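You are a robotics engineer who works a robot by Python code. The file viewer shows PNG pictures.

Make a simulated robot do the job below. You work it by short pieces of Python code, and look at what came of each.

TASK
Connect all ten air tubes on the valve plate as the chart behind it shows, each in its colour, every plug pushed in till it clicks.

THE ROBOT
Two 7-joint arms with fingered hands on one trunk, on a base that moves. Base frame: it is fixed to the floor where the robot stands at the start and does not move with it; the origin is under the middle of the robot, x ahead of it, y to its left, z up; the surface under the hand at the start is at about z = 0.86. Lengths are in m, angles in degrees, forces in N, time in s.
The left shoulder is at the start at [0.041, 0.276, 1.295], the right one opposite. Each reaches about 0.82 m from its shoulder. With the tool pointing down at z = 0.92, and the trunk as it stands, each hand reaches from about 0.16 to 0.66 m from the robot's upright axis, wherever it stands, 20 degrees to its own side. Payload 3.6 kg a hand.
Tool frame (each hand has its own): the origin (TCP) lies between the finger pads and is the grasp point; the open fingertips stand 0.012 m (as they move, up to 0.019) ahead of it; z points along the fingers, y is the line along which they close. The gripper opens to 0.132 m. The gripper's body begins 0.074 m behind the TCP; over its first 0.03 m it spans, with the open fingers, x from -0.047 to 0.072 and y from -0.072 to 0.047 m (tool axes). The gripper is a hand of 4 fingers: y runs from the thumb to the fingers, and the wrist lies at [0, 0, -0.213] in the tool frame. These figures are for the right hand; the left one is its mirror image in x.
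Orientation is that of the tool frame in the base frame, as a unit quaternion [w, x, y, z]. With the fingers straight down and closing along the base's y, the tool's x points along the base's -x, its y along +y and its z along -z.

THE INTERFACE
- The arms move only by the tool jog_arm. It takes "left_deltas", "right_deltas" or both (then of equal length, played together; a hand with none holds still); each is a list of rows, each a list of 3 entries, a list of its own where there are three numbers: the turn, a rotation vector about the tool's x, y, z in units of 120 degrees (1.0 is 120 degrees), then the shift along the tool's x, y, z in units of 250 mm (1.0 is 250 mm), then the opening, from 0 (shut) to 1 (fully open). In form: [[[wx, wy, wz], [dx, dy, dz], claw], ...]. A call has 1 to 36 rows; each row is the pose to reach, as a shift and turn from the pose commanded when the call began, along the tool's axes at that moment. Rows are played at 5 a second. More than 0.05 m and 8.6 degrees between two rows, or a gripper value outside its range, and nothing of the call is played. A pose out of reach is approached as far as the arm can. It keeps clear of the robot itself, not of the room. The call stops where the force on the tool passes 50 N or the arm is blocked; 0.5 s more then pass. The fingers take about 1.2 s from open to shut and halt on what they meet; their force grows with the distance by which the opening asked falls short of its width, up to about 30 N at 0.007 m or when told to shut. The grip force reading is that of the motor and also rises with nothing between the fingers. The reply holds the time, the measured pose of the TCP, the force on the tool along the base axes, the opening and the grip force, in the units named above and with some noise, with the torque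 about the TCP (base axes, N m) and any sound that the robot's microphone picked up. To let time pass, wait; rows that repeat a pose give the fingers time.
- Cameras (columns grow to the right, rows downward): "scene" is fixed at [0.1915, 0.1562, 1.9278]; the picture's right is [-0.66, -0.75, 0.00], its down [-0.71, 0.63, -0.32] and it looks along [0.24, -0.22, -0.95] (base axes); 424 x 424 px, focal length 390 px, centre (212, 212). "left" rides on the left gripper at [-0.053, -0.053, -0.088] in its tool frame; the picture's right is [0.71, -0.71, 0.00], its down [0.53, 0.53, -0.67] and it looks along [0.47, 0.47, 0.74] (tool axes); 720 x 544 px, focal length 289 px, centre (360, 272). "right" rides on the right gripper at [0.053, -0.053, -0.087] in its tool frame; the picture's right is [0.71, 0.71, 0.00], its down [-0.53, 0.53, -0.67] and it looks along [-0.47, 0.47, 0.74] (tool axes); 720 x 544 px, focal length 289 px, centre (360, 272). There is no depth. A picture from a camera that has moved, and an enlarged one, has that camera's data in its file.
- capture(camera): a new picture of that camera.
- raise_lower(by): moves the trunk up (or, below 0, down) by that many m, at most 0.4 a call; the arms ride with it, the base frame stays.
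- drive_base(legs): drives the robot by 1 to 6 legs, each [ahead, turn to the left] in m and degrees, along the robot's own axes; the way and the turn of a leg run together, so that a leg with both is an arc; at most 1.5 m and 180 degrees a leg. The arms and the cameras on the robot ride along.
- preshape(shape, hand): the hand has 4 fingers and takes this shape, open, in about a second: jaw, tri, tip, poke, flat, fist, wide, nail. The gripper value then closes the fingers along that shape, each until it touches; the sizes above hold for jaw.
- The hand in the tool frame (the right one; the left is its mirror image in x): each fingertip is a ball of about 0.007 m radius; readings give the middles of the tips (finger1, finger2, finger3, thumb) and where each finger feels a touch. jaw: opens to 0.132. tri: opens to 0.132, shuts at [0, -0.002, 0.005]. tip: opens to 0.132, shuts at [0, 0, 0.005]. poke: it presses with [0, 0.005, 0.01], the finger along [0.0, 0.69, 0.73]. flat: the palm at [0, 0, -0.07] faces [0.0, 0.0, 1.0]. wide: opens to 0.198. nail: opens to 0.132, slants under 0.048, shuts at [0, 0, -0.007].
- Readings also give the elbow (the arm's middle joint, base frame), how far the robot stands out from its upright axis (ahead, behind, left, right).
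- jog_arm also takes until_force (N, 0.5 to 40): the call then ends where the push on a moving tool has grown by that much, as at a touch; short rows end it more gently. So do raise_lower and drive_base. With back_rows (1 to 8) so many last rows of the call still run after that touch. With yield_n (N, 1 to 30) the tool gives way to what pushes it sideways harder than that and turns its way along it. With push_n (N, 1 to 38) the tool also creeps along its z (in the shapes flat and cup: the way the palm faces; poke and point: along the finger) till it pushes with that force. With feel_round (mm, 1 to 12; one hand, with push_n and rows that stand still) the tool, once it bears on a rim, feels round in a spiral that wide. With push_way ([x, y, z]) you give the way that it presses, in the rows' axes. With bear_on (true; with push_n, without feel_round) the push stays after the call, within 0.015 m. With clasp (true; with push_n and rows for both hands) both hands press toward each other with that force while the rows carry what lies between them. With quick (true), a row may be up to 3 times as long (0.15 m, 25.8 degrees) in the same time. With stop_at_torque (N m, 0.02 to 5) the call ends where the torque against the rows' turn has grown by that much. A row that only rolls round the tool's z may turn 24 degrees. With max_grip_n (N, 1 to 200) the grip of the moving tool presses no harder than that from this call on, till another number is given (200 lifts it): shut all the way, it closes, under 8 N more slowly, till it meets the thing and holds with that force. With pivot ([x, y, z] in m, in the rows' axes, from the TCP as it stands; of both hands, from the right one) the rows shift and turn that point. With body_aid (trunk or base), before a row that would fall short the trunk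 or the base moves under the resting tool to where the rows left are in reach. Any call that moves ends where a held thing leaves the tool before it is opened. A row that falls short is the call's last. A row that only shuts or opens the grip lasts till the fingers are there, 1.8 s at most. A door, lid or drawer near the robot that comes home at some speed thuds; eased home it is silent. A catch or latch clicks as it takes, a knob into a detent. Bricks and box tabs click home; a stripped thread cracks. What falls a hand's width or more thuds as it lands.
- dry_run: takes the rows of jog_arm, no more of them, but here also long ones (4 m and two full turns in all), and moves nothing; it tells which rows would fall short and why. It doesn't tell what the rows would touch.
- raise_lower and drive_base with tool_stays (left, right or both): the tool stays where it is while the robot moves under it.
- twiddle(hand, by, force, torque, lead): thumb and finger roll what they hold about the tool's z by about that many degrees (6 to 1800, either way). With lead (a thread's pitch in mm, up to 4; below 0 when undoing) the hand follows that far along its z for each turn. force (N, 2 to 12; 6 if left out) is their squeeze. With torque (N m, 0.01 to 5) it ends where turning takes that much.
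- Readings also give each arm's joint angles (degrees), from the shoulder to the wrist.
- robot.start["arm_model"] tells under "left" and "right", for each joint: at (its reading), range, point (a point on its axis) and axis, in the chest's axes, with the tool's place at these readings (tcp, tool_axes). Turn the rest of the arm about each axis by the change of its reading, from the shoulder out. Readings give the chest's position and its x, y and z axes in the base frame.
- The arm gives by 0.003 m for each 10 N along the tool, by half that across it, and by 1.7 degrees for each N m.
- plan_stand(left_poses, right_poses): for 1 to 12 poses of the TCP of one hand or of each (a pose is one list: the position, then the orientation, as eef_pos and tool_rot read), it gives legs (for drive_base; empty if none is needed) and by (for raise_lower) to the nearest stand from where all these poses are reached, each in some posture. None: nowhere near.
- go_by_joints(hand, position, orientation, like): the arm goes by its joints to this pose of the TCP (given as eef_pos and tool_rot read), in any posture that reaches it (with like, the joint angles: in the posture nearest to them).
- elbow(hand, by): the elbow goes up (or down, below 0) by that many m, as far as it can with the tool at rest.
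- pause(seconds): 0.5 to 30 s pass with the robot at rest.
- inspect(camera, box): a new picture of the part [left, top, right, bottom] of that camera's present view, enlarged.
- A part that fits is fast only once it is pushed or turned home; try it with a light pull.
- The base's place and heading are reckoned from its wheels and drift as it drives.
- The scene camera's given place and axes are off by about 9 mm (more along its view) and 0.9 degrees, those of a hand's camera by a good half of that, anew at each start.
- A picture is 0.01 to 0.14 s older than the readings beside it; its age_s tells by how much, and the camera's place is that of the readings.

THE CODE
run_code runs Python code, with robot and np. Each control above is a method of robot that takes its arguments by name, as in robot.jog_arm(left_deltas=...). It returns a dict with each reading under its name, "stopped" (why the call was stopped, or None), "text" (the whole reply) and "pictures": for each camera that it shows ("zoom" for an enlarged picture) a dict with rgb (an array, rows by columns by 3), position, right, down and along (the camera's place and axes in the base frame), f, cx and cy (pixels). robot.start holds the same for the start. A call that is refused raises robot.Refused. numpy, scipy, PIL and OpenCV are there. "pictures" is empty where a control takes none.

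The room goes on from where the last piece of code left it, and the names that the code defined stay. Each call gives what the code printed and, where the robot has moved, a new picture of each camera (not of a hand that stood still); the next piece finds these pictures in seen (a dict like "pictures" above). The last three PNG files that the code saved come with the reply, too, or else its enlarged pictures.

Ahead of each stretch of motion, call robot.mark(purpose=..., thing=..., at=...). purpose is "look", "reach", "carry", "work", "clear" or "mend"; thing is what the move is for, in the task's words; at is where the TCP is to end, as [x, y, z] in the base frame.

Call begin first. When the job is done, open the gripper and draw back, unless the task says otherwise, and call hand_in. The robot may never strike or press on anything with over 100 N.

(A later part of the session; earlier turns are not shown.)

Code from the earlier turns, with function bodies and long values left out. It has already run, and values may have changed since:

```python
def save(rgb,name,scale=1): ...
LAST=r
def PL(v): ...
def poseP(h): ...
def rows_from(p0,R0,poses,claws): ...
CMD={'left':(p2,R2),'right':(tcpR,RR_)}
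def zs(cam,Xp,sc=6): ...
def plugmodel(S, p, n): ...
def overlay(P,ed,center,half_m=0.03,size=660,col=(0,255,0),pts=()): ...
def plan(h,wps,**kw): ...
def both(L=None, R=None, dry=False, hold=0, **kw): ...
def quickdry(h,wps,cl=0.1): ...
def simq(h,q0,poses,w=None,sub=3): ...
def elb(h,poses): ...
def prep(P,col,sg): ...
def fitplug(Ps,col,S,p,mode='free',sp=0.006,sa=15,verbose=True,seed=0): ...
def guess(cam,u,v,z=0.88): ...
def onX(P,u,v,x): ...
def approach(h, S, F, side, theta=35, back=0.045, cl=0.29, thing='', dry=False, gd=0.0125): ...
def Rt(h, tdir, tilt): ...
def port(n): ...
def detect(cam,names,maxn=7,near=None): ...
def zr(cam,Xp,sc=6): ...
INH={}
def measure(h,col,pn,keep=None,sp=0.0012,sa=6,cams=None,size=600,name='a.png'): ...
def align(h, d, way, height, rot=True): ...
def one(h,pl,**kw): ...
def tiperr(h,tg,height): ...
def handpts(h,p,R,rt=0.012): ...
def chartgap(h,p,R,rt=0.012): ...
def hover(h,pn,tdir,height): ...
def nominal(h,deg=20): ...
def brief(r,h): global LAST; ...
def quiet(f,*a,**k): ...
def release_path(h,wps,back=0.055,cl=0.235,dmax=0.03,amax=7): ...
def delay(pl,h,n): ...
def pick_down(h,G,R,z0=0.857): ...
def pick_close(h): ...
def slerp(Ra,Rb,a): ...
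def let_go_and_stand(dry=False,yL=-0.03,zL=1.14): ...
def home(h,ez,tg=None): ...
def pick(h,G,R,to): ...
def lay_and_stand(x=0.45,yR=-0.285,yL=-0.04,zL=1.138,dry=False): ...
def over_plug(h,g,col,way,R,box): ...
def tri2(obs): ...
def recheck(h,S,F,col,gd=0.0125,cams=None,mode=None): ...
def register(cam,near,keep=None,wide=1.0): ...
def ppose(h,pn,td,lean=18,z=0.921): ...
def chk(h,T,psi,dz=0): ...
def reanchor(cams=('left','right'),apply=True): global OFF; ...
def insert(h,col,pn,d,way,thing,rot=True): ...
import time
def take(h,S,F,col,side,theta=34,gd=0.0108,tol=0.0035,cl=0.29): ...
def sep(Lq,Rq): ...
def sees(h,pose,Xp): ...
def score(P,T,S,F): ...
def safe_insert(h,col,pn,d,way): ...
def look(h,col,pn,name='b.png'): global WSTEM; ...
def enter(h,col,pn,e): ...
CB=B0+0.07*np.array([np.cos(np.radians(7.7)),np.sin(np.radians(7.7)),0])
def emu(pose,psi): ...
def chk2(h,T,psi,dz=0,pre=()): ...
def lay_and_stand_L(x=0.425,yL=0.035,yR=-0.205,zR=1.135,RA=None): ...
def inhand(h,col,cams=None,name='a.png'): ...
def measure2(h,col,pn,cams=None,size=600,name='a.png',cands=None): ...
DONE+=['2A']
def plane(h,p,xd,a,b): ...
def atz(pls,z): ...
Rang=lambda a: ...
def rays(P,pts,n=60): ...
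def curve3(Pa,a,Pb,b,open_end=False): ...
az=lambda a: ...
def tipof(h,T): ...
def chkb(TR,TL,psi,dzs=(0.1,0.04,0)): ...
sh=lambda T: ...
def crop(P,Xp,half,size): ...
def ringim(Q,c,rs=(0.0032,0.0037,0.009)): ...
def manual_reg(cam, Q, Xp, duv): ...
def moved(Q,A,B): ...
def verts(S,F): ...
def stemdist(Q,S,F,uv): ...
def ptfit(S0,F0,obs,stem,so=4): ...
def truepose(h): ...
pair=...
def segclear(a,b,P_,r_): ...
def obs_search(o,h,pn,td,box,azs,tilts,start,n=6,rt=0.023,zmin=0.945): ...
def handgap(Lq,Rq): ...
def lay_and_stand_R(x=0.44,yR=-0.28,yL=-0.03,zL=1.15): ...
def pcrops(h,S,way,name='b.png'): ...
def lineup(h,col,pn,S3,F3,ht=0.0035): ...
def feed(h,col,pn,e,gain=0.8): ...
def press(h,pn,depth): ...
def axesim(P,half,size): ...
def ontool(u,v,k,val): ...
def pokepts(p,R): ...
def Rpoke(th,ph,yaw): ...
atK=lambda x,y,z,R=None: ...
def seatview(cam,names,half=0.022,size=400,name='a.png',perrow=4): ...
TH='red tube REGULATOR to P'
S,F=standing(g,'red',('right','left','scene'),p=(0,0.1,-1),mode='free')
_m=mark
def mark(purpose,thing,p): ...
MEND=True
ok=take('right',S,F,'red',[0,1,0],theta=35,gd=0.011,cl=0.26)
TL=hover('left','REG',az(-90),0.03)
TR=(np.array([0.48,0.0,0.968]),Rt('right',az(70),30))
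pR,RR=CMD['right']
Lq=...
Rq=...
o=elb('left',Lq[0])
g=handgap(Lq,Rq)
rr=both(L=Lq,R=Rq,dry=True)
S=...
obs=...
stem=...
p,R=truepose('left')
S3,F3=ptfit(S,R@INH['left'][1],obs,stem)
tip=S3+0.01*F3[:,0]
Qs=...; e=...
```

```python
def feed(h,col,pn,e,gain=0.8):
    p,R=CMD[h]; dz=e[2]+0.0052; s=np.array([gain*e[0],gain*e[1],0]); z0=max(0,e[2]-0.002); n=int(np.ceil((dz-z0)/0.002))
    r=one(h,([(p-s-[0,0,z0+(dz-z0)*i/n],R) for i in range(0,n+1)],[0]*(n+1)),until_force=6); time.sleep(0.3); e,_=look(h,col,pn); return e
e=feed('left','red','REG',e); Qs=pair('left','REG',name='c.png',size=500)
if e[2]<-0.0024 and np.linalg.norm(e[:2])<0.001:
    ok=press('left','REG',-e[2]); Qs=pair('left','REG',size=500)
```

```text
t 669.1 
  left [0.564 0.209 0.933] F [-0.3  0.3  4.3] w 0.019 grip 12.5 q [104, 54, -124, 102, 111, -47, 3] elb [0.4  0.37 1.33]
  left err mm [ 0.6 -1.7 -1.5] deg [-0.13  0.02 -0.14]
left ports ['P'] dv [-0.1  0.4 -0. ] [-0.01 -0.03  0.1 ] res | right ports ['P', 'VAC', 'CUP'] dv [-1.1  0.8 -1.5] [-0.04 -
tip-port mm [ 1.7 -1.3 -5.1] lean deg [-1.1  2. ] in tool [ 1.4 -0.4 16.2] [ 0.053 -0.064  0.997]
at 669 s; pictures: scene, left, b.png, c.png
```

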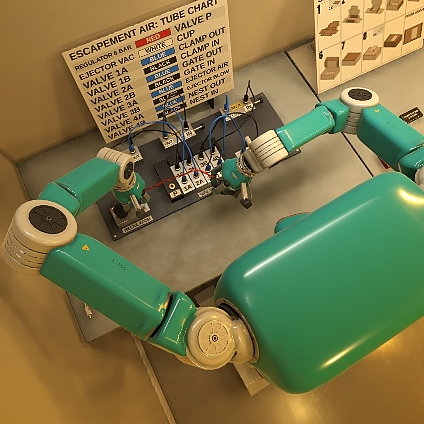

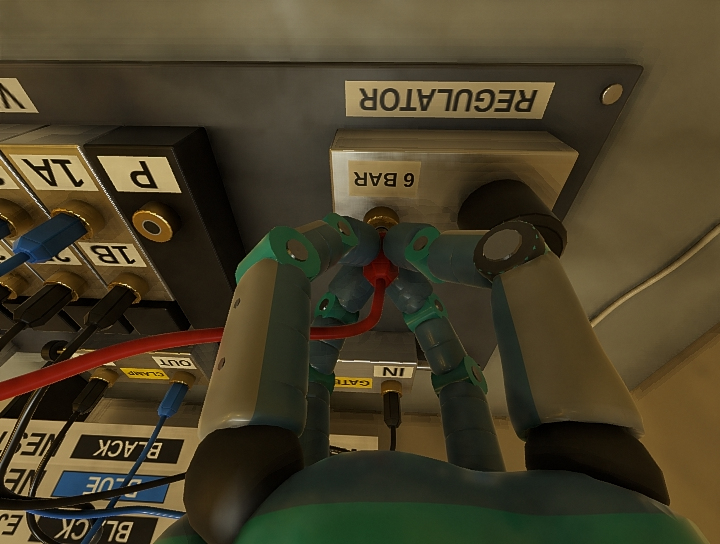

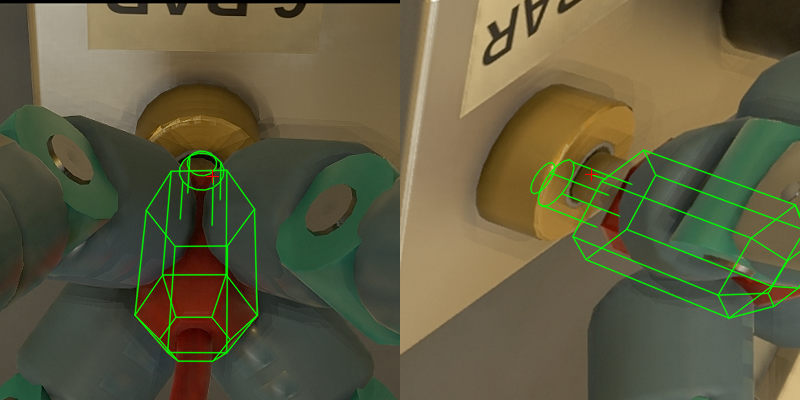

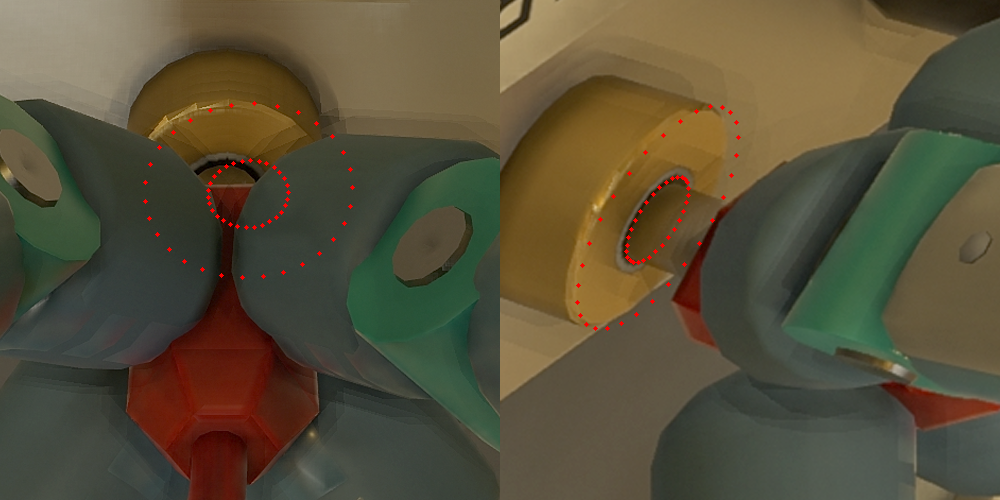

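```python
ok=press('left','REG',0.002); Qs=pair('left','REG',size=550)
```

```text
t 670.8  heard: snap
  left [0.564 0.208 0.923] F [-0.8  2.3 16.7] w 0.0208 grip 12.9 q [104, 53, -125, 101, 111, -45, 3] elb [0.4  0.37 1.33]
  left err mm [ 0.  -1.1  7.3] deg [-0.18 -0.23 -0.13]
SNAP
at 671 s; pictures: scene, left, a.png
```

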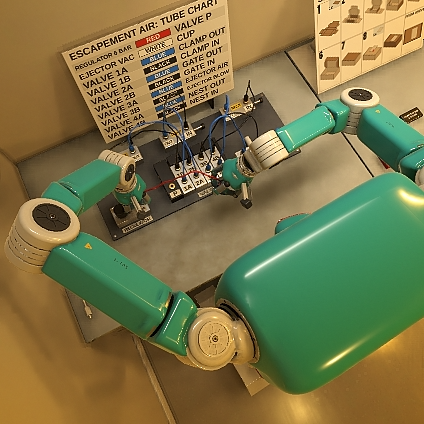

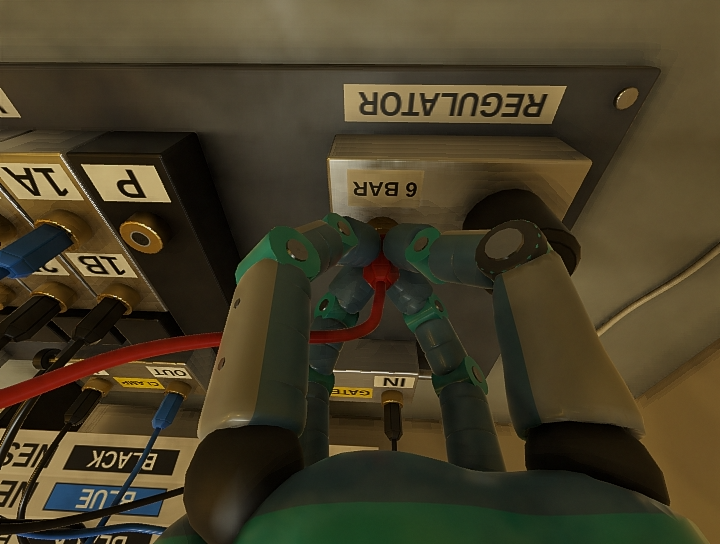

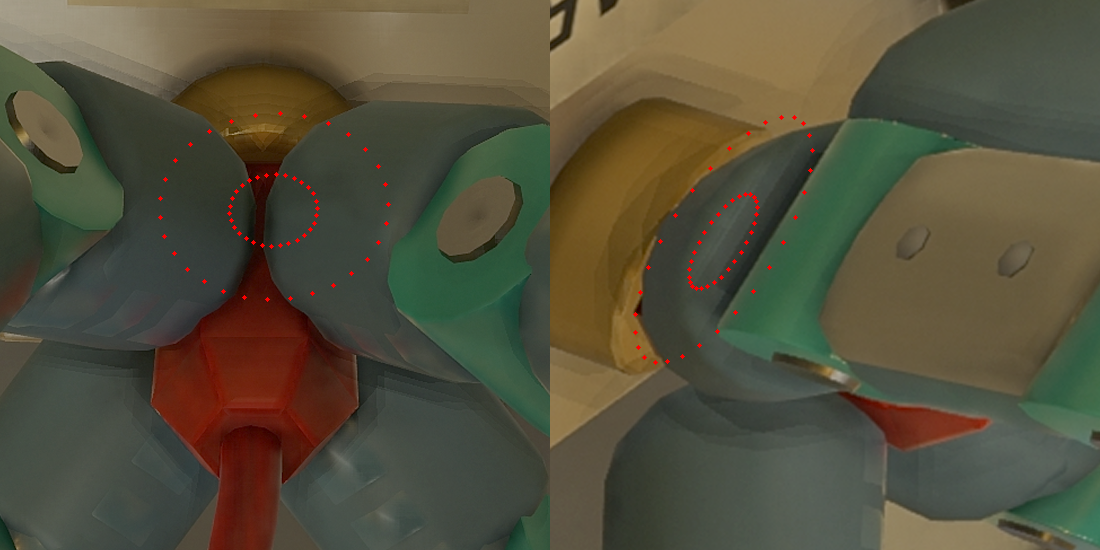

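```python
DONE.append('REG'); inhand('right','red',('right',),name='c.png')
pl_,Rl_=poseP('left'); CMD['right']=poseP('right')
TLo=(np.array([0.672,0.25,0.992]),Rt('left',az(-118),25))
Lq=release_path('left',[(np.array([0.595,0.243,1.005]),slerp(Rl_,TLo[1],0.3),0.235),(*TLo,0.235)],back=0.062,dmax=0.024,amax=6)
TR=hover('right','P',az(85),0.03)
Rq=delay(plan('right',[(np.array([0.49,0.07,0.99]),Rt('right',az(75),24),0),(np.array([0.535,0.108,0.985]),TR[1],0),(*TR,0)],dmax=0.02,amax=5),'right',6)
g=handgap(Lq,Rq); o=elb('left',Lq[0]); elb('right',Rq[0]); print(sees('left',TLo,port('P')+[0,0,0.015]))
rr=both(L=Lq,R=Rq,dry=True)
if 'every row' in rr['text'] and max(a[1][1] for a in o)<0.41 and g>0.025:
    mark('carry',TH,TR[0]); r=both(L=Lq,R=Rq,hold=1); time.sleep(0.7); CMD['left']=poseP('left')
    WSTEM=1; d,way,S=measure2('right','red','P'); Qs=pcrops('right',S,way)
```

```text
63.0 [-3.3 -1.8 13. ] [-0.24 -0.22  0.94]
67.0 [-3.2 -2.  12.8] [-0.24 -0.22  0.94]
69.0 [-3.2 -2.  12.9] [-0.24 -0.23  0.94]
68.0 [-3.4 -1.9 13.1] [-0.25 -0.23  0.94]
hand gap 0.119 at row 15 of 17
left elbow min [0.374 0.345 1.25 ] max [0.433 0.4   1.359] q end [  88.   45. -103.   44.  140.  -84.  -69.] q6 range -84.0 -45.0 q2min 45.0
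right elbow min [ 0.463 -0.384  1.086] max [ 0.477 -0.242  1.149] q end [ 76.   3. -61.  67.  71. -77.  37.] q6 range -82.0 -77.0 q2min 3.0
(array([163., 106.]), array([0.623, 0.318, 1.071]))
17 rows; every row is in reach
left fingertips at the last pose, as now bent (base frame): [[0.705, 0.06, 0.993], [0.715, 0.05, 0.993], [0.724, 0.06, 0.988], [0.714, 0.069, 0.987]]
right fingertips at the last pose, as now bent (base frame): [[0.566, -0.044, 0.962], [0.579, -0.049, 0.963], [0.575, -0.063, 0.957], [0.56, -0.057, 0.957]]
t 675.3 
  left [0.674 0.25  0.991] F [-0.2  0.8  0.3] w 0.0308 grip 0.1 q [88, 45, -101, 44, 138, -84, -68] elb [0.43 0.34 1.25]
  right [0.563 0.101 0.961] F [-0.1 -0.   0.1] w 0.0185 grip 12.9 q [77, 3, -61, 67, 71, -78, 38] elb [ 0.47 -0.24  1.14]
  left err mm [ 1.  -0.6 -1. ] deg [-0.24 -0.02  0.09]
  right err mm [1.9 1.4 0.5] deg [-0.11 -0.13 -0.06]
right ports ['P'] dv [-1.3 -0.8 -0.2] [ 0.06 -0.07 -0.01] res 0.02
left ports ['P'] dv [ 0.1 -0.9 -0.3] [ 0.11 -0.01  0.05] res 0.02
125.0 [ 0.5  0.3 31.5] [2.9 1.2]
119.0 [ 0.5  0.3 31.5] [2.9 1.1]
118.0 [ 0.6  0.8 31.6] [3. 2.]
113.0 [ 0.4  0.3 31.5] [2.7 1.1]
tip-port mm [ 0.5  0.3 31.5] lean deg [2.9 1.2] in tool [-2.2 -2.4 11. ] [-0.257 -0.175  0.95 ]
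at 675 s; pictures: scene, right, left, c.png, a.png, b.png
```

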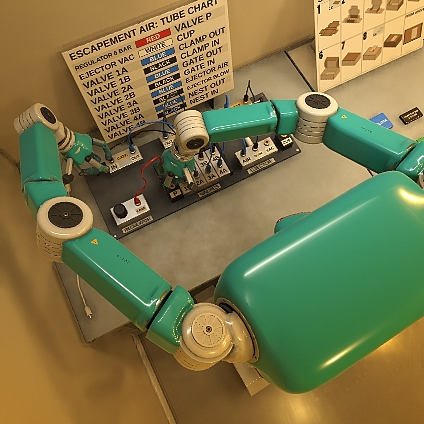

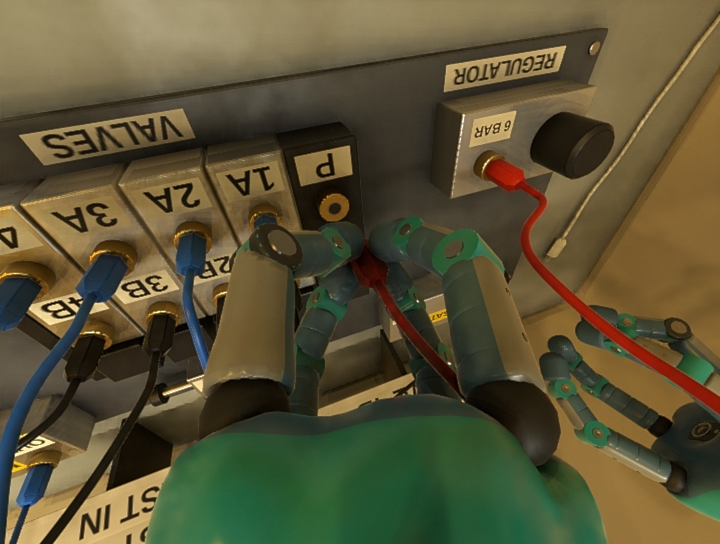

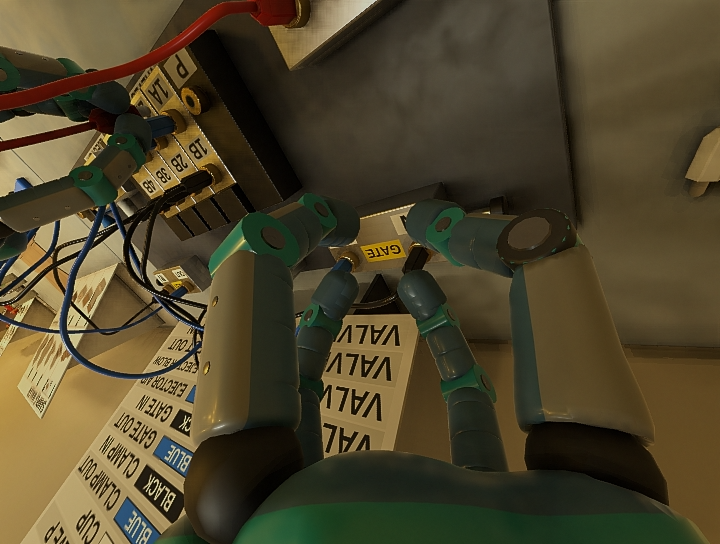

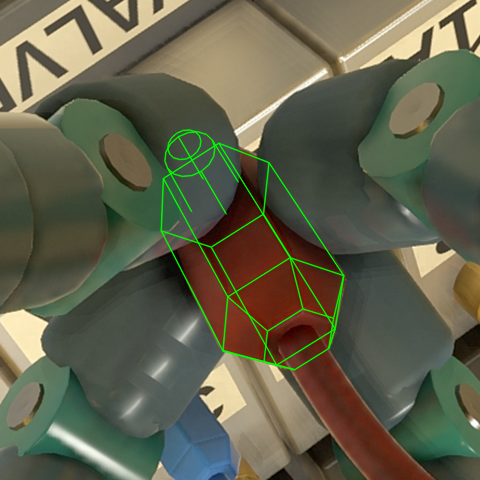

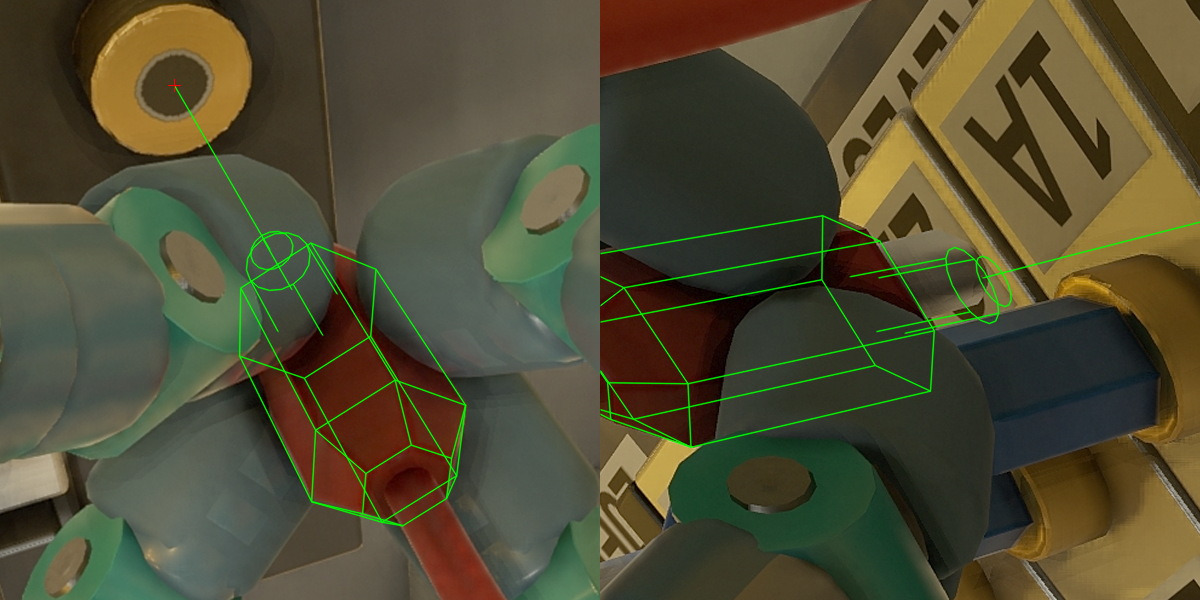

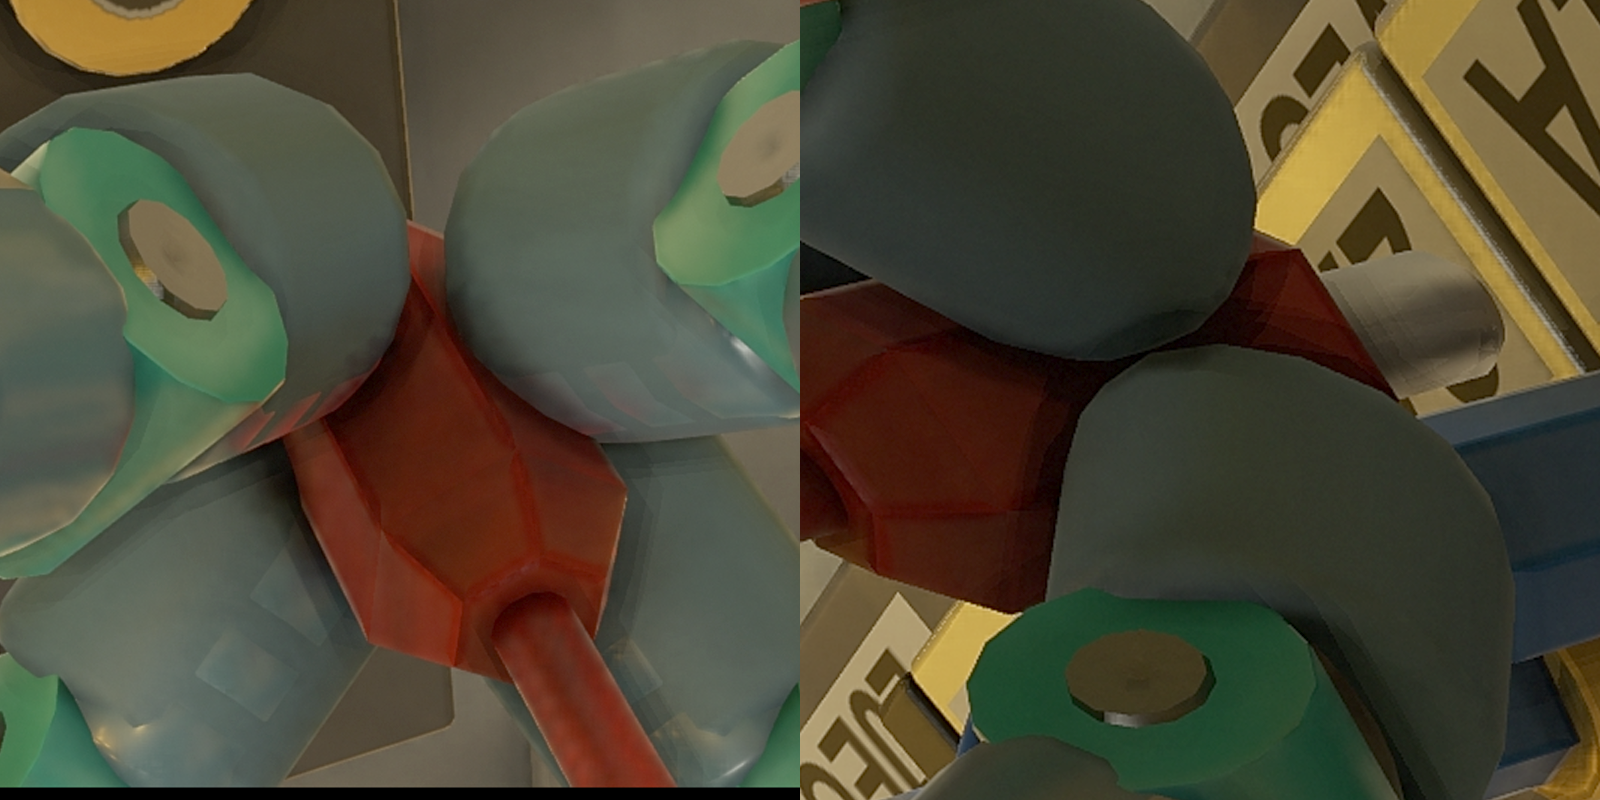

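```python
obs=[(Qs[0],[('B',(382,530)),('B',(517,452)),('B',(627,490)),('B',(368,640)),('C',(463,600)),('C',(537,556)),('C',(605,578)),('C',(457,665))]),
     (Qs[1],[('A',(498,250)),('B',(97,350)),('B',(222,510)),('C',(12,422)),('C',(75,515))])]
stem=[[],[(524,273),(612,251),(660,262),(695,300),(704,338),(690,370),(602,398)]]
p,R=truepose('right'); S3,F3=ptfit(S,R@INH['right'][1],obs,stem); tip=S3+0.01*F3[:,0]; print('tip-port',((tip-port('P'))*1000).round(1),'lean',np.degrees(F3[:2,0]).round(1),((S3-p)@R*1000).round(1))
save(np.hstack([overlay(Q,plugmodel(S3,F3[:,0],F3[:,2]),S3-0.006*F3[:,0],0.02,500) for Q in Qs]),'c.png')
if np.linalg.norm(S3-S)<0.002:
    e=lineup('right','red','P',S3,F3); Qs=pair('right','P')
```

```text
res [  1  -2   0  -1  -1  -4  -1  -3  -1   3   2   3   5   1  -1   0  -2   2  -1   2   5   0   1   1 -10   1  -1   1   3  -2   2   2  -2  -1   3   0   1]
tip-port [-1.6 -0.6 31.4] lean [-1.  -0.5] [-1.8 -3.9 10.9]
every row is in reach 0.1589
right elbow min [ 0.461 -0.244  1.117] max [ 0.469 -0.242  1.141] q end [ 72.   1. -64.  64.  68. -72.  35.] q6 range -77.0 -72.0 q2min 1.0
t 676.9 
  right [0.565 0.102 0.934] F [-0.9  0.  -0.6] w 0.0175 grip 13.4 q [74, 2, -63, 66, 68, -74, 36] elb [ 0.46 -0.25  1.13]
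  right err mm [ 0.4 -0.9 -0.4] deg [-0.01  0.35 -0.03]
right ports [] dv [-1.3 -0.8 -0.2] [ 0.06 -0.07 -0.01] res N | left ports ['P'] dv [ 0.  -0.8 -0.4] [ 0.1  -0.02  0.04] res
tip-port mm [ 0.4 -0.6  3.3] lean deg [-0.2  0.9] in tool [-1.7 -3.7 10.7] [-0.226 -0.234  0.946]
at 677 s; pictures: scene, right, c.png, b.png, a.png
```

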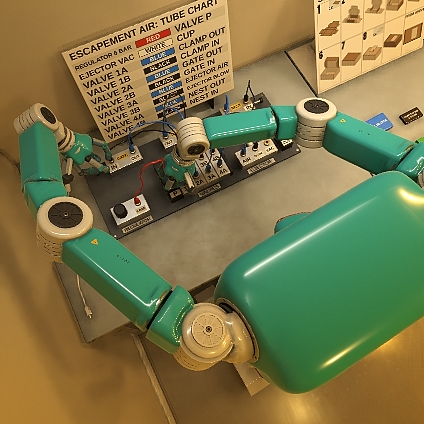

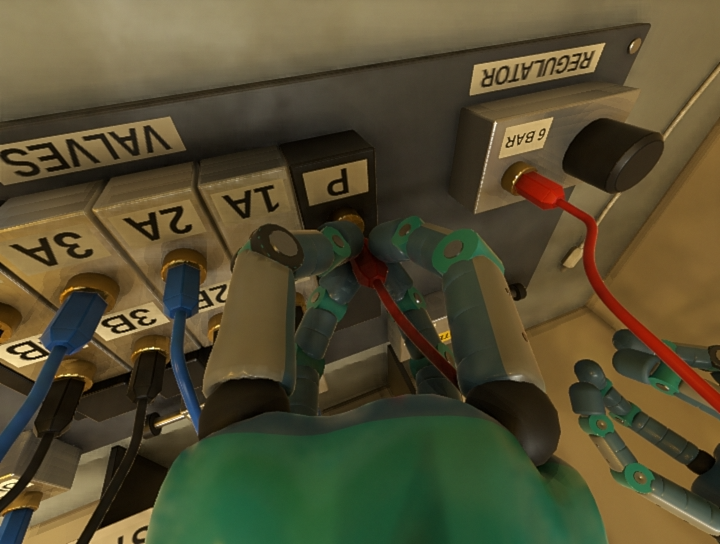

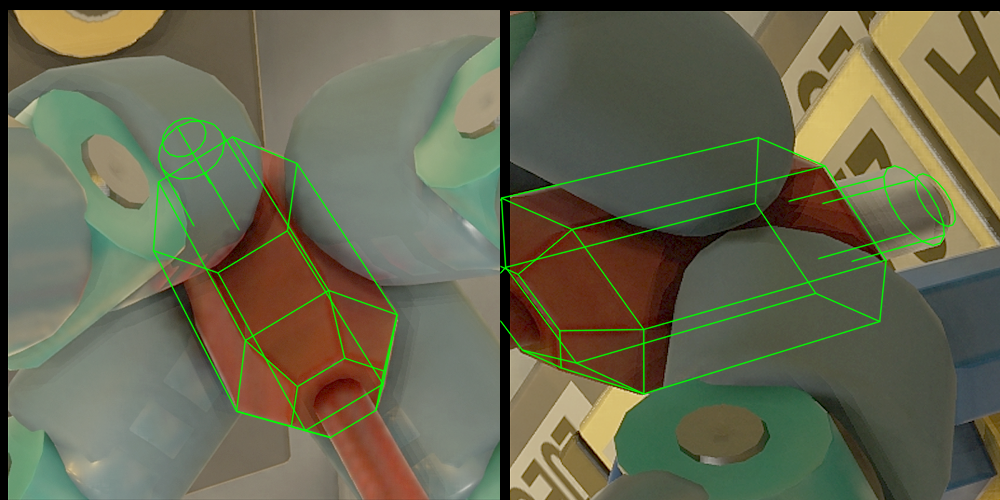

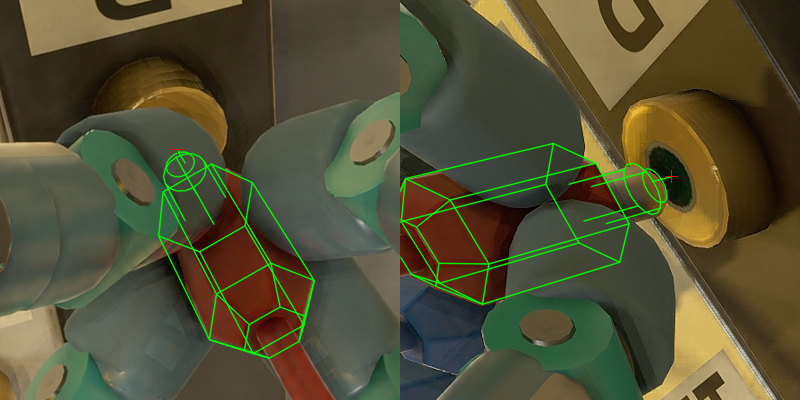

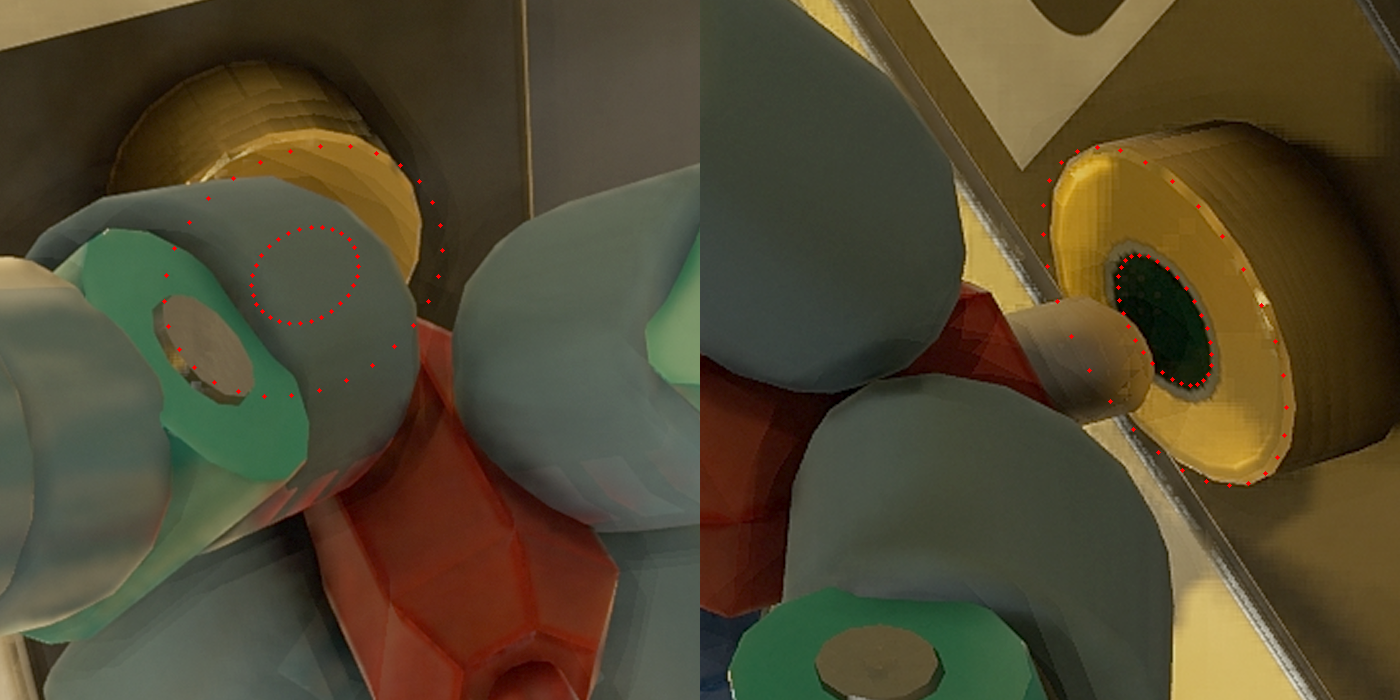

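```python
A_,B_=manual_reg('right',Qs[0],port('P'),(-21,-14)); Q0=moved(Qs[0],A_,B_)
obs=[(Q0,[('B',(387,607)),('B',(513,533)),('B',(618,572)),('C',(463,676)),('C',(536,633)),('C',(598,657))]),(Qs[1],[('A',(290,292)),('B',(85,520))])]
stem=[[],[(312,314),(375,297),(420,310),(447,345),(453,380),(438,407),(387,424)]]
p,R=truepose('right'); S3,F3=ptfit(p+R@INH['right'][0],R@INH['right'][1],obs,stem); e2=S3+0.01*F3[:,0]-port('P'); print((e2*1000).round(1),np.degrees(F3[:2,0]).round(1))
if np.linalg.norm(e2[:2])<0.0028:
    INH['right']=((S3-p)@R,R.T@F3); e=feed('right','red','P',e2,gain=0.85); Qs=pair('right','P')
```

```text
[-0.0003 -0.0002 -0.0001  0.0002  0.     -0.    ]
res [  0   1   3   3  -1   1  -5  -6   5   1   1   1  -3  -6   0  -1   9   0 -14   6   2   3  -1   1   0   0   1]
[ 0.6 -0.6  3.3] [-1.7 -1. ]
t 678.3 
  right [0.564 0.102 0.928] F [-0.1 -2.8  3.4] w 0.0178 grip 12.8 q [73, 2, -63, 66, 68, -74, 36] elb [ 0.46 -0.25  1.12]
  right err mm [-0.5 -0.8  1.5] deg [0.03 0.33 0.04]
right ports [] dv [-0.3 -0.2 -0.1] [ 0.01  0.   -0.  ] res N | left ports [] dv [ 0.  -0.8 -0.4] [ 0.1  -0.02  0.04] res No
tip-port mm [-0.5  0.1 -2.4] lean deg [-1.  -1.1] in tool [-2.  -4.  10.5] [-0.243 -0.268  0.932]
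at 678 s; pictures: scene, right, b.png, a.png
```

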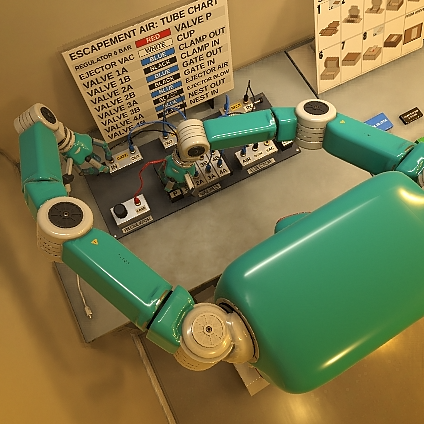

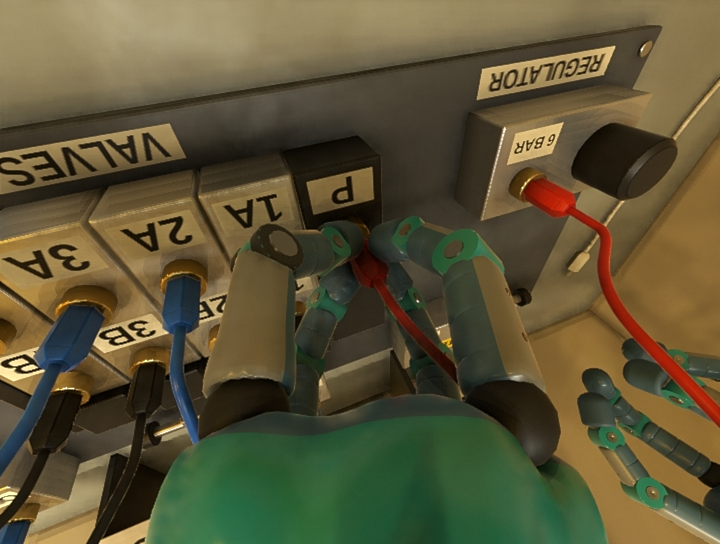

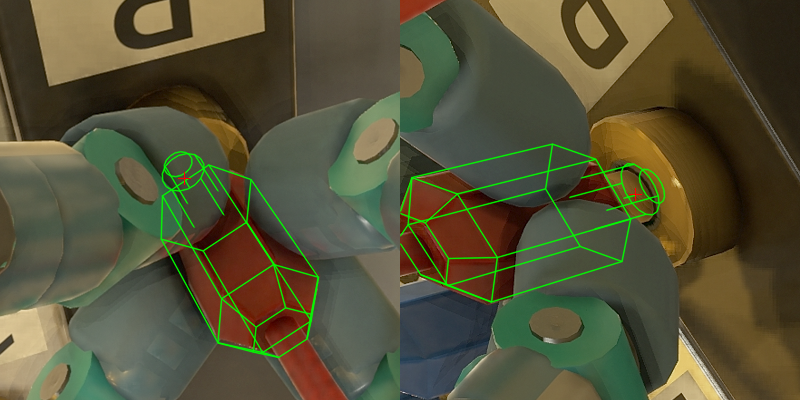

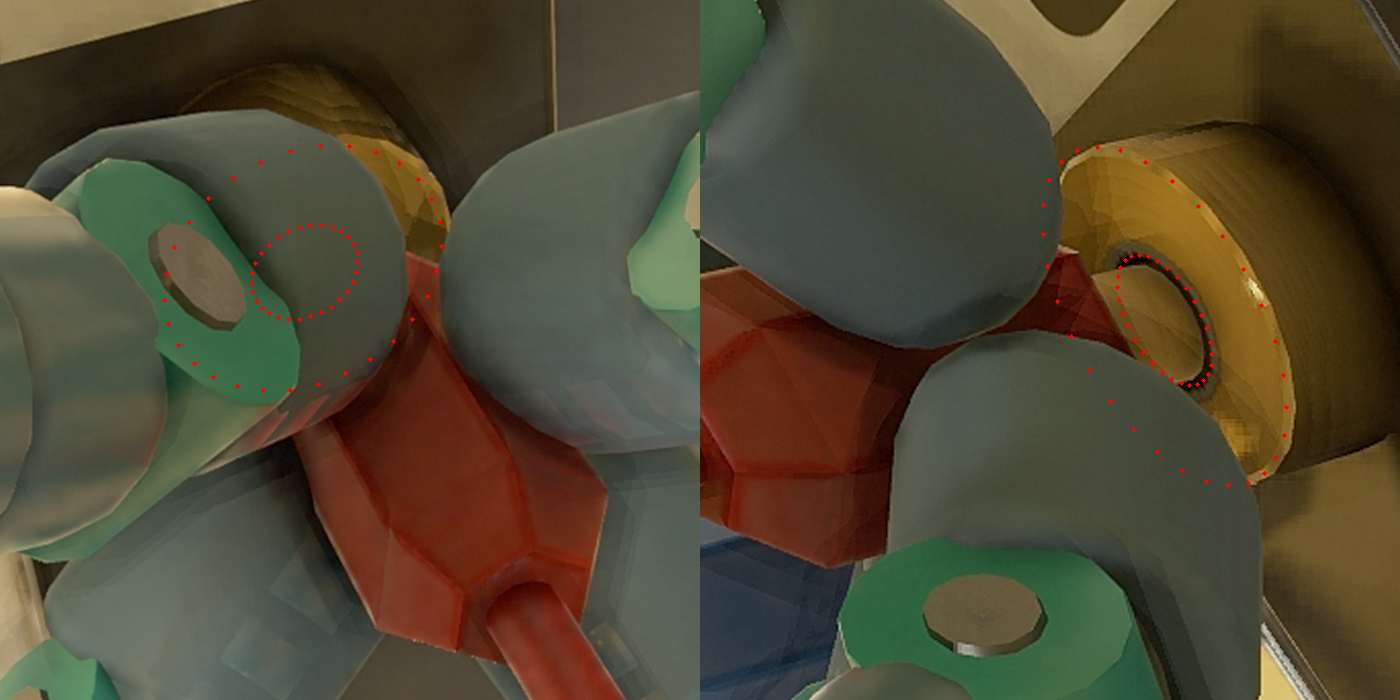

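```python
ok=press('right','P',0.0024); Qs=pair('right','P',size=650); print(LAST['right_touch'],LAST['right_fingertips'])
```

```text
t 679.8  heard: snap
  right [0.564 0.103 0.92 ] F [ 0.2 -3.8 18.5] w 0.0182 grip 12.5 q [72, 1, -63, 65, 68, -73, 36] elb [ 0.46 -0.24  1.12]
  right err mm [-0.3 -1.5  9.5] deg [0.23 0.1  0.15]
SNAP
[[0.0072, 0.0011, 0.0018], [0.0013, 0.0053, 0.0017], [-0.0067, -0.0032, 0.0049], [-0.0011, -0.0088, 0.0052]] [[0.0098, 0.0004, 0.003], [-0.0001, 0.0103, 0.002], [-0.0105, 0.0008, 0.0024], [-0.0003, -0.0116, 0.0026]]
at 680 s; pictures: scene, right, a.png
```

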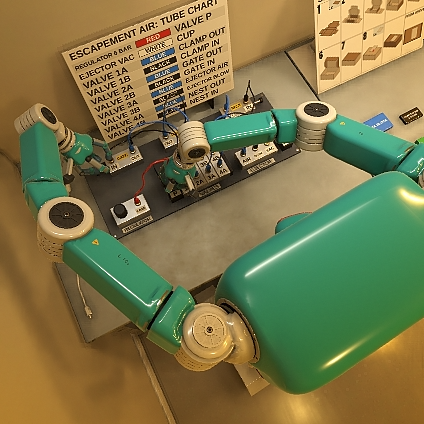

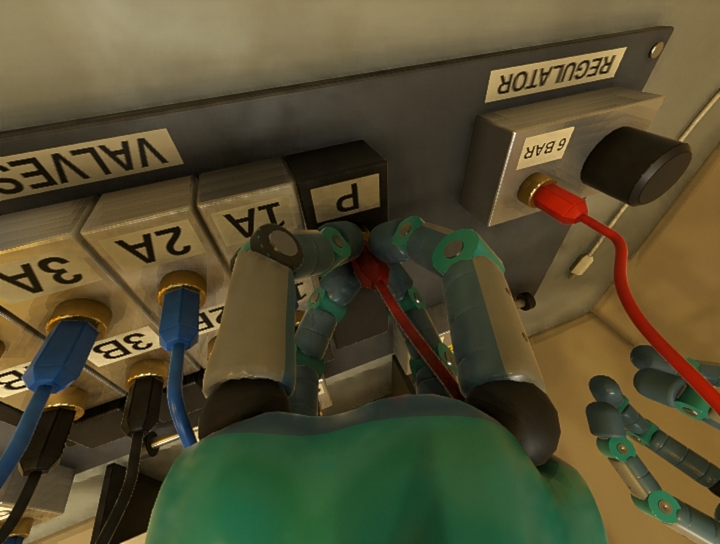

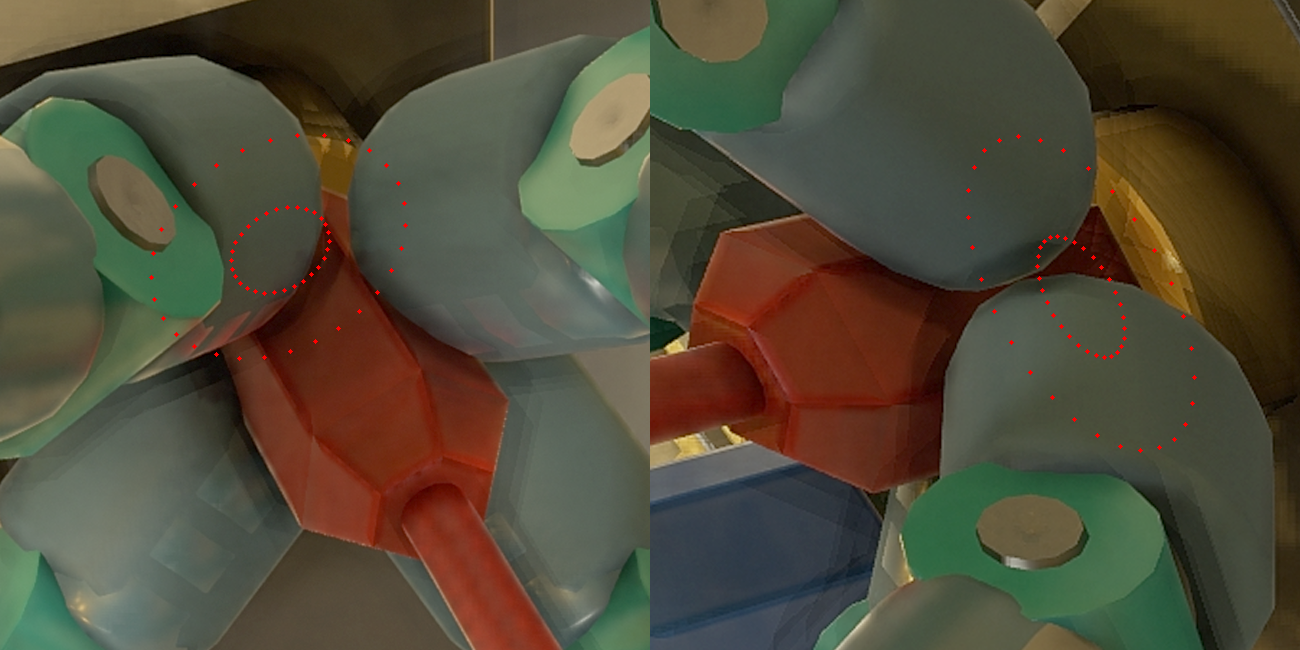

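```python
DONE.append('P'); pr_,Rr_=poseP('right'); CMD['left']=poseP('left'); pL,RL_=CMD['left']
Rq=release_path('right',[(pr_-0.12*Rr_[:,2]+[-0.004,0,0.005],Rr_,0.235),(pr_-0.19*Rr_[:,2]+[-0.012,0,0.015],Rr_,0.235)],back=0.06,dmax=0.024,amax=6)
Rw=Rang(-5)
Lq=plan('left',[(np.array([0.695,0.325,0.985]),slerp(RL_,Rw,0.7),0.6),(np.array([0.712,0.372,0.94]),Rw,1.0)],dmax=0.018,amax=5)
o=elb('left',Lq[0]+[(np.array([0.714,0.372,0.857]),Rw)]); print(Rq[0][-1][0]); print(quickdry('left',[Lq[0][-1],(np.array([0.717,0.372,0.855]),Rw)],1))
print('wall',min(0.484-(handpts('left',*T,0.073)[0][:,1]+handpts('left',*T,0.073)[1]).max() for T in Lq[0]))
rr=both(L=Lq,R=Rq,dry=True)
```

```text
left elbow min [0.428 0.346 1.184] max [0.433 0.352 1.258] q end [  77.   41. -107.   37.  121.  -64.  -94.] q6 range -84.0 -64.0 q2min 41.0
[0.5458 0.0357 1.1146]
left hand would fall short: row 2 (row 2: the arm is stretched; short by 0.021 m and 0.0 degrees; the last pose is in reach with the trunk moved by -0.05 m; with body_aid the robot looks for a place from which the rows are in reac
wall 0.01839555568810214
14 rows; every row is in reach
left fingertips at the last pose, as now bent (base frame): [[0.766, 0.175, 0.935], [0.778, 0.147, 0.934], [0.807, 0.159, 0.935], [0.794, 0.188, 0.935]]
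right fingertips at the last pose, as now bent (base frame): [[0.531, -0.103, 1.114], [0.544, -0.109, 1.115], [0.54, -0.121, 1.11], [0.525, -0.117, 1.109]]
at 680 s; pictures: scene
```

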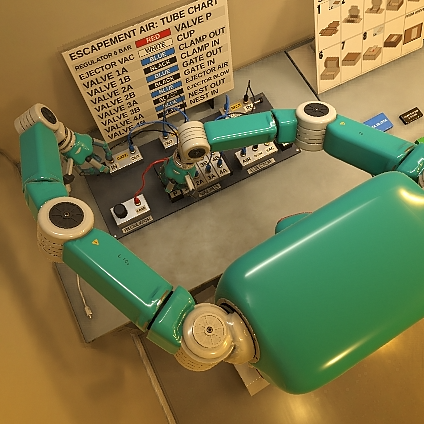

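```python
MEND=False; mark('clear',TH,Rq[0][-1][0]); r=both(R=Rq); time.sleep(0.7)
seatview('right',['P','REG','1A','2A'],size=400); seatview('left',['P','REG','1A','1B'],size=400,name='b.png')
```

```text
t 683.4 
  right [0.546 0.035 1.115] F [-0.6 -0.3  0.5] w 0.0302 grip 0.2 q [85, 17, -50, 87, 82, -92, 46] elb [ 0.5  -0.3   1.21]
  right err mm [-0.4  1.3 -0.2] deg [-0.15  0.17  0.39]
at 683 s; pictures: scene, right, a.png, b.png
```

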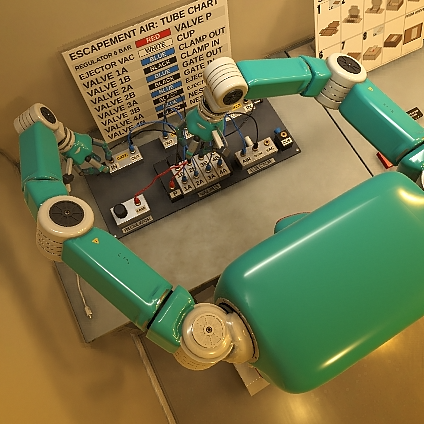

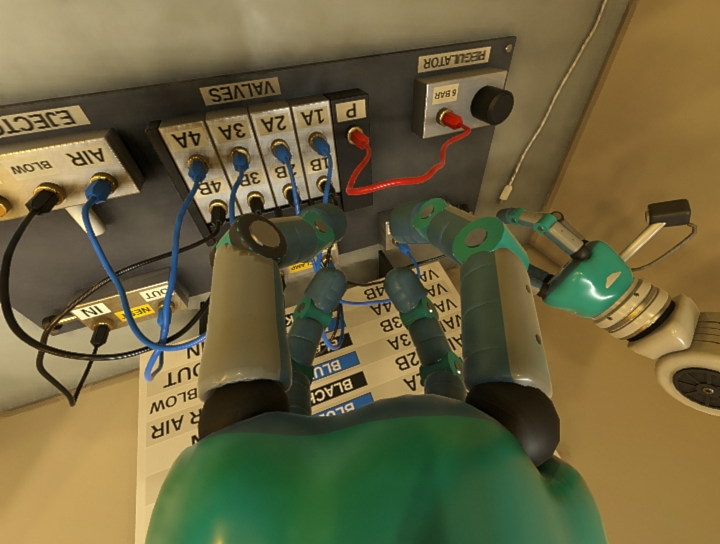

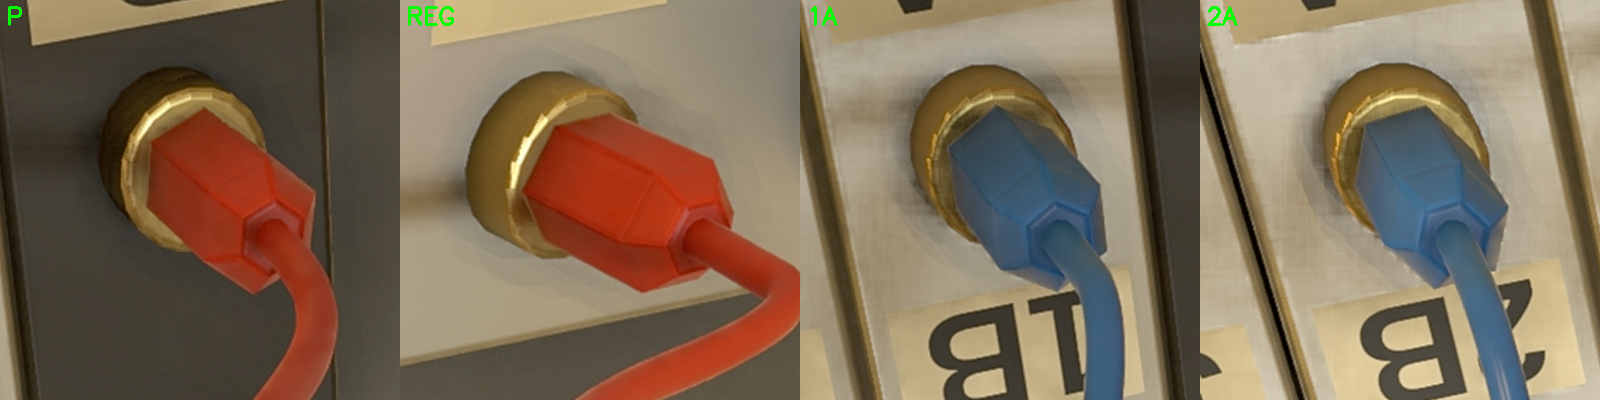

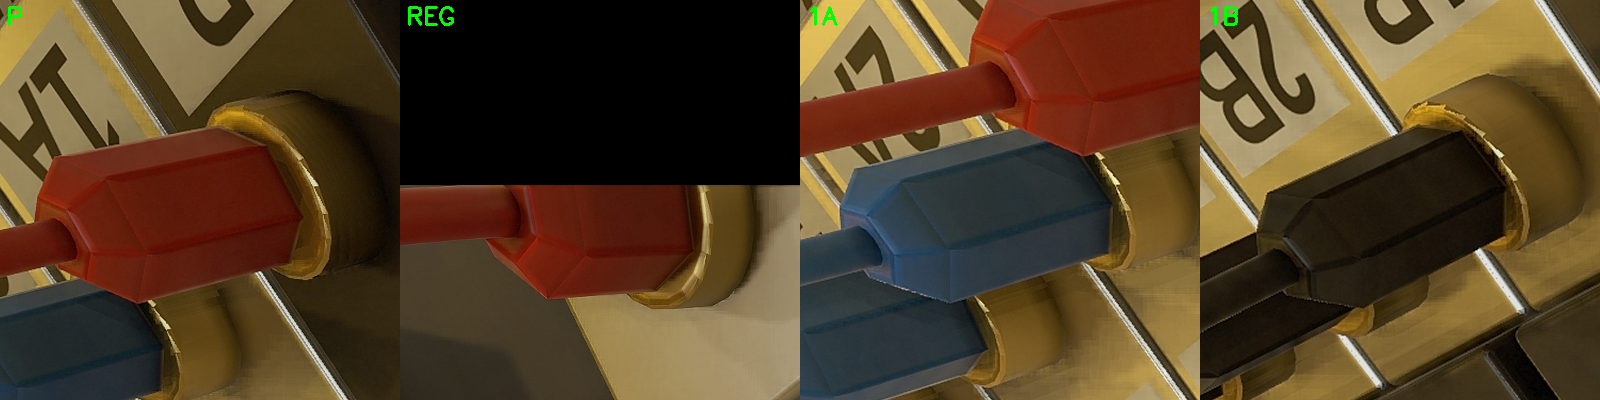

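```python
WSTEM=0
for n,col in (('P','red'),('1A','blue'),('2A','blue'),('1B','black')):
    Ps=[zs(c,port(n)+[0,0,0.01],6) for c in ('right','left')]
    (S,F),t=quiet(fitplug,Ps,col,port(n)+[0,0,0.0005],np.array([0,0,-1.]),'free',sp=0.0012,sa=3); print(n,t.split()[1],((S-port(n))*1000).round(1))
CMD['right']=poseP('right'); CMD['left']=poseP('left')
print(PL(np.array([*LAST['robot x, y, heading'][:2],0])),CB)
CB=PL(np.array([*LAST['robot x, y, heading'][:2],0]))+0.07*np.array([np.cos(np.radians(3.7)),np.sin(np.radians(3.7)),0])
def chkL(TL,TR,psi,back):
    f=lambda T:emu((T[0]+[back,0,0],T[1]),psi)
    TL=f(TL); TR=f(TR); mid=(np.array([0.44,0.0,1.12]),Rt('left',az(-90),10))
    Lw=[CMD['left'],mid]+[(TL[0]+[-0.03,0.02,0.1],TL[1]),(TL[0]+[0,0,0.04],TL[1]),TL]; Rw_=[(np.array([0.45,-0.3,1.1]),CMD['right'][1])]+[TR]*4
    t=robot.dry_run(left_deltas=rows_from(*CMD['left'],Lw,[0]*5),right_deltas=rows_from(*CMD['right'],Rw_,[0]*5))['text'].split('\n')[0]
    q=simq('left',LAST['left_joint angles'],plan('left',[(w[0],w[1],0) for w in Lw[1:]])[0])[-1][0]
    return ('ok' if 'every row' in t else t[28:105]),int(q[1]),int(q[3])
TRo=(np.array([0.52,-0.40,1.0]),Rt('right',az(80),25))
for psi,back in ((-6,0),(-10,0.008),(-13,0.013),(-16,0.018)):
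    print(psi)
    for t,l in ((-90,3),(-90,10),(-90,18),(0,10)): print('  ',t,l,chkL(ppose('left','VAC',az(t),lean=l,z=0.914),TRo,psi,back))
```

```text
P 145 [ 0.6 -0.4  1.1]
1A 120 [1.4 2.  1.4]
2A 113 [1.3 1.9 1.1]
1B 144 [1.1 3.1 1.3]
[ 0.125  -0.0734  0.    ] [ 0.1878 -0.066   0.    ]
-6
   -90 3 ("row 5 (row 5: the arm would meet the robot's body; short by 0.009 m and 0.0 d", -7, 48)
   -90 10 ('ok', -1, 57)
   -90 18 ('ok', 3, 65)
   0 10 ('ok', -17, 55)
-10
   -90 3 ('ok', -3, 52)
   -90 10 ('ok', 2, 61)
   -90 18 ('ok', 7, 69)
   0 10 ('ok', -14, 59)
-13
   -90 3 ('ok', 0, 56)
   -90 10 ('ok', 5, 64)
   -90 18 ('ok', 10, 71)
   0 10 ('ok', -12, 61)
-16
   -90 3 ('ok', 3, 59)
   -90 10 ('ok', 8, 67)
   -90 18 ('ok', 13, 74)
   0 10 ('ok', -9, 64)
at 683 s; pictures: scene, 4848_zoom.png, 4850_zoom.png, 4852_zoom.png
```

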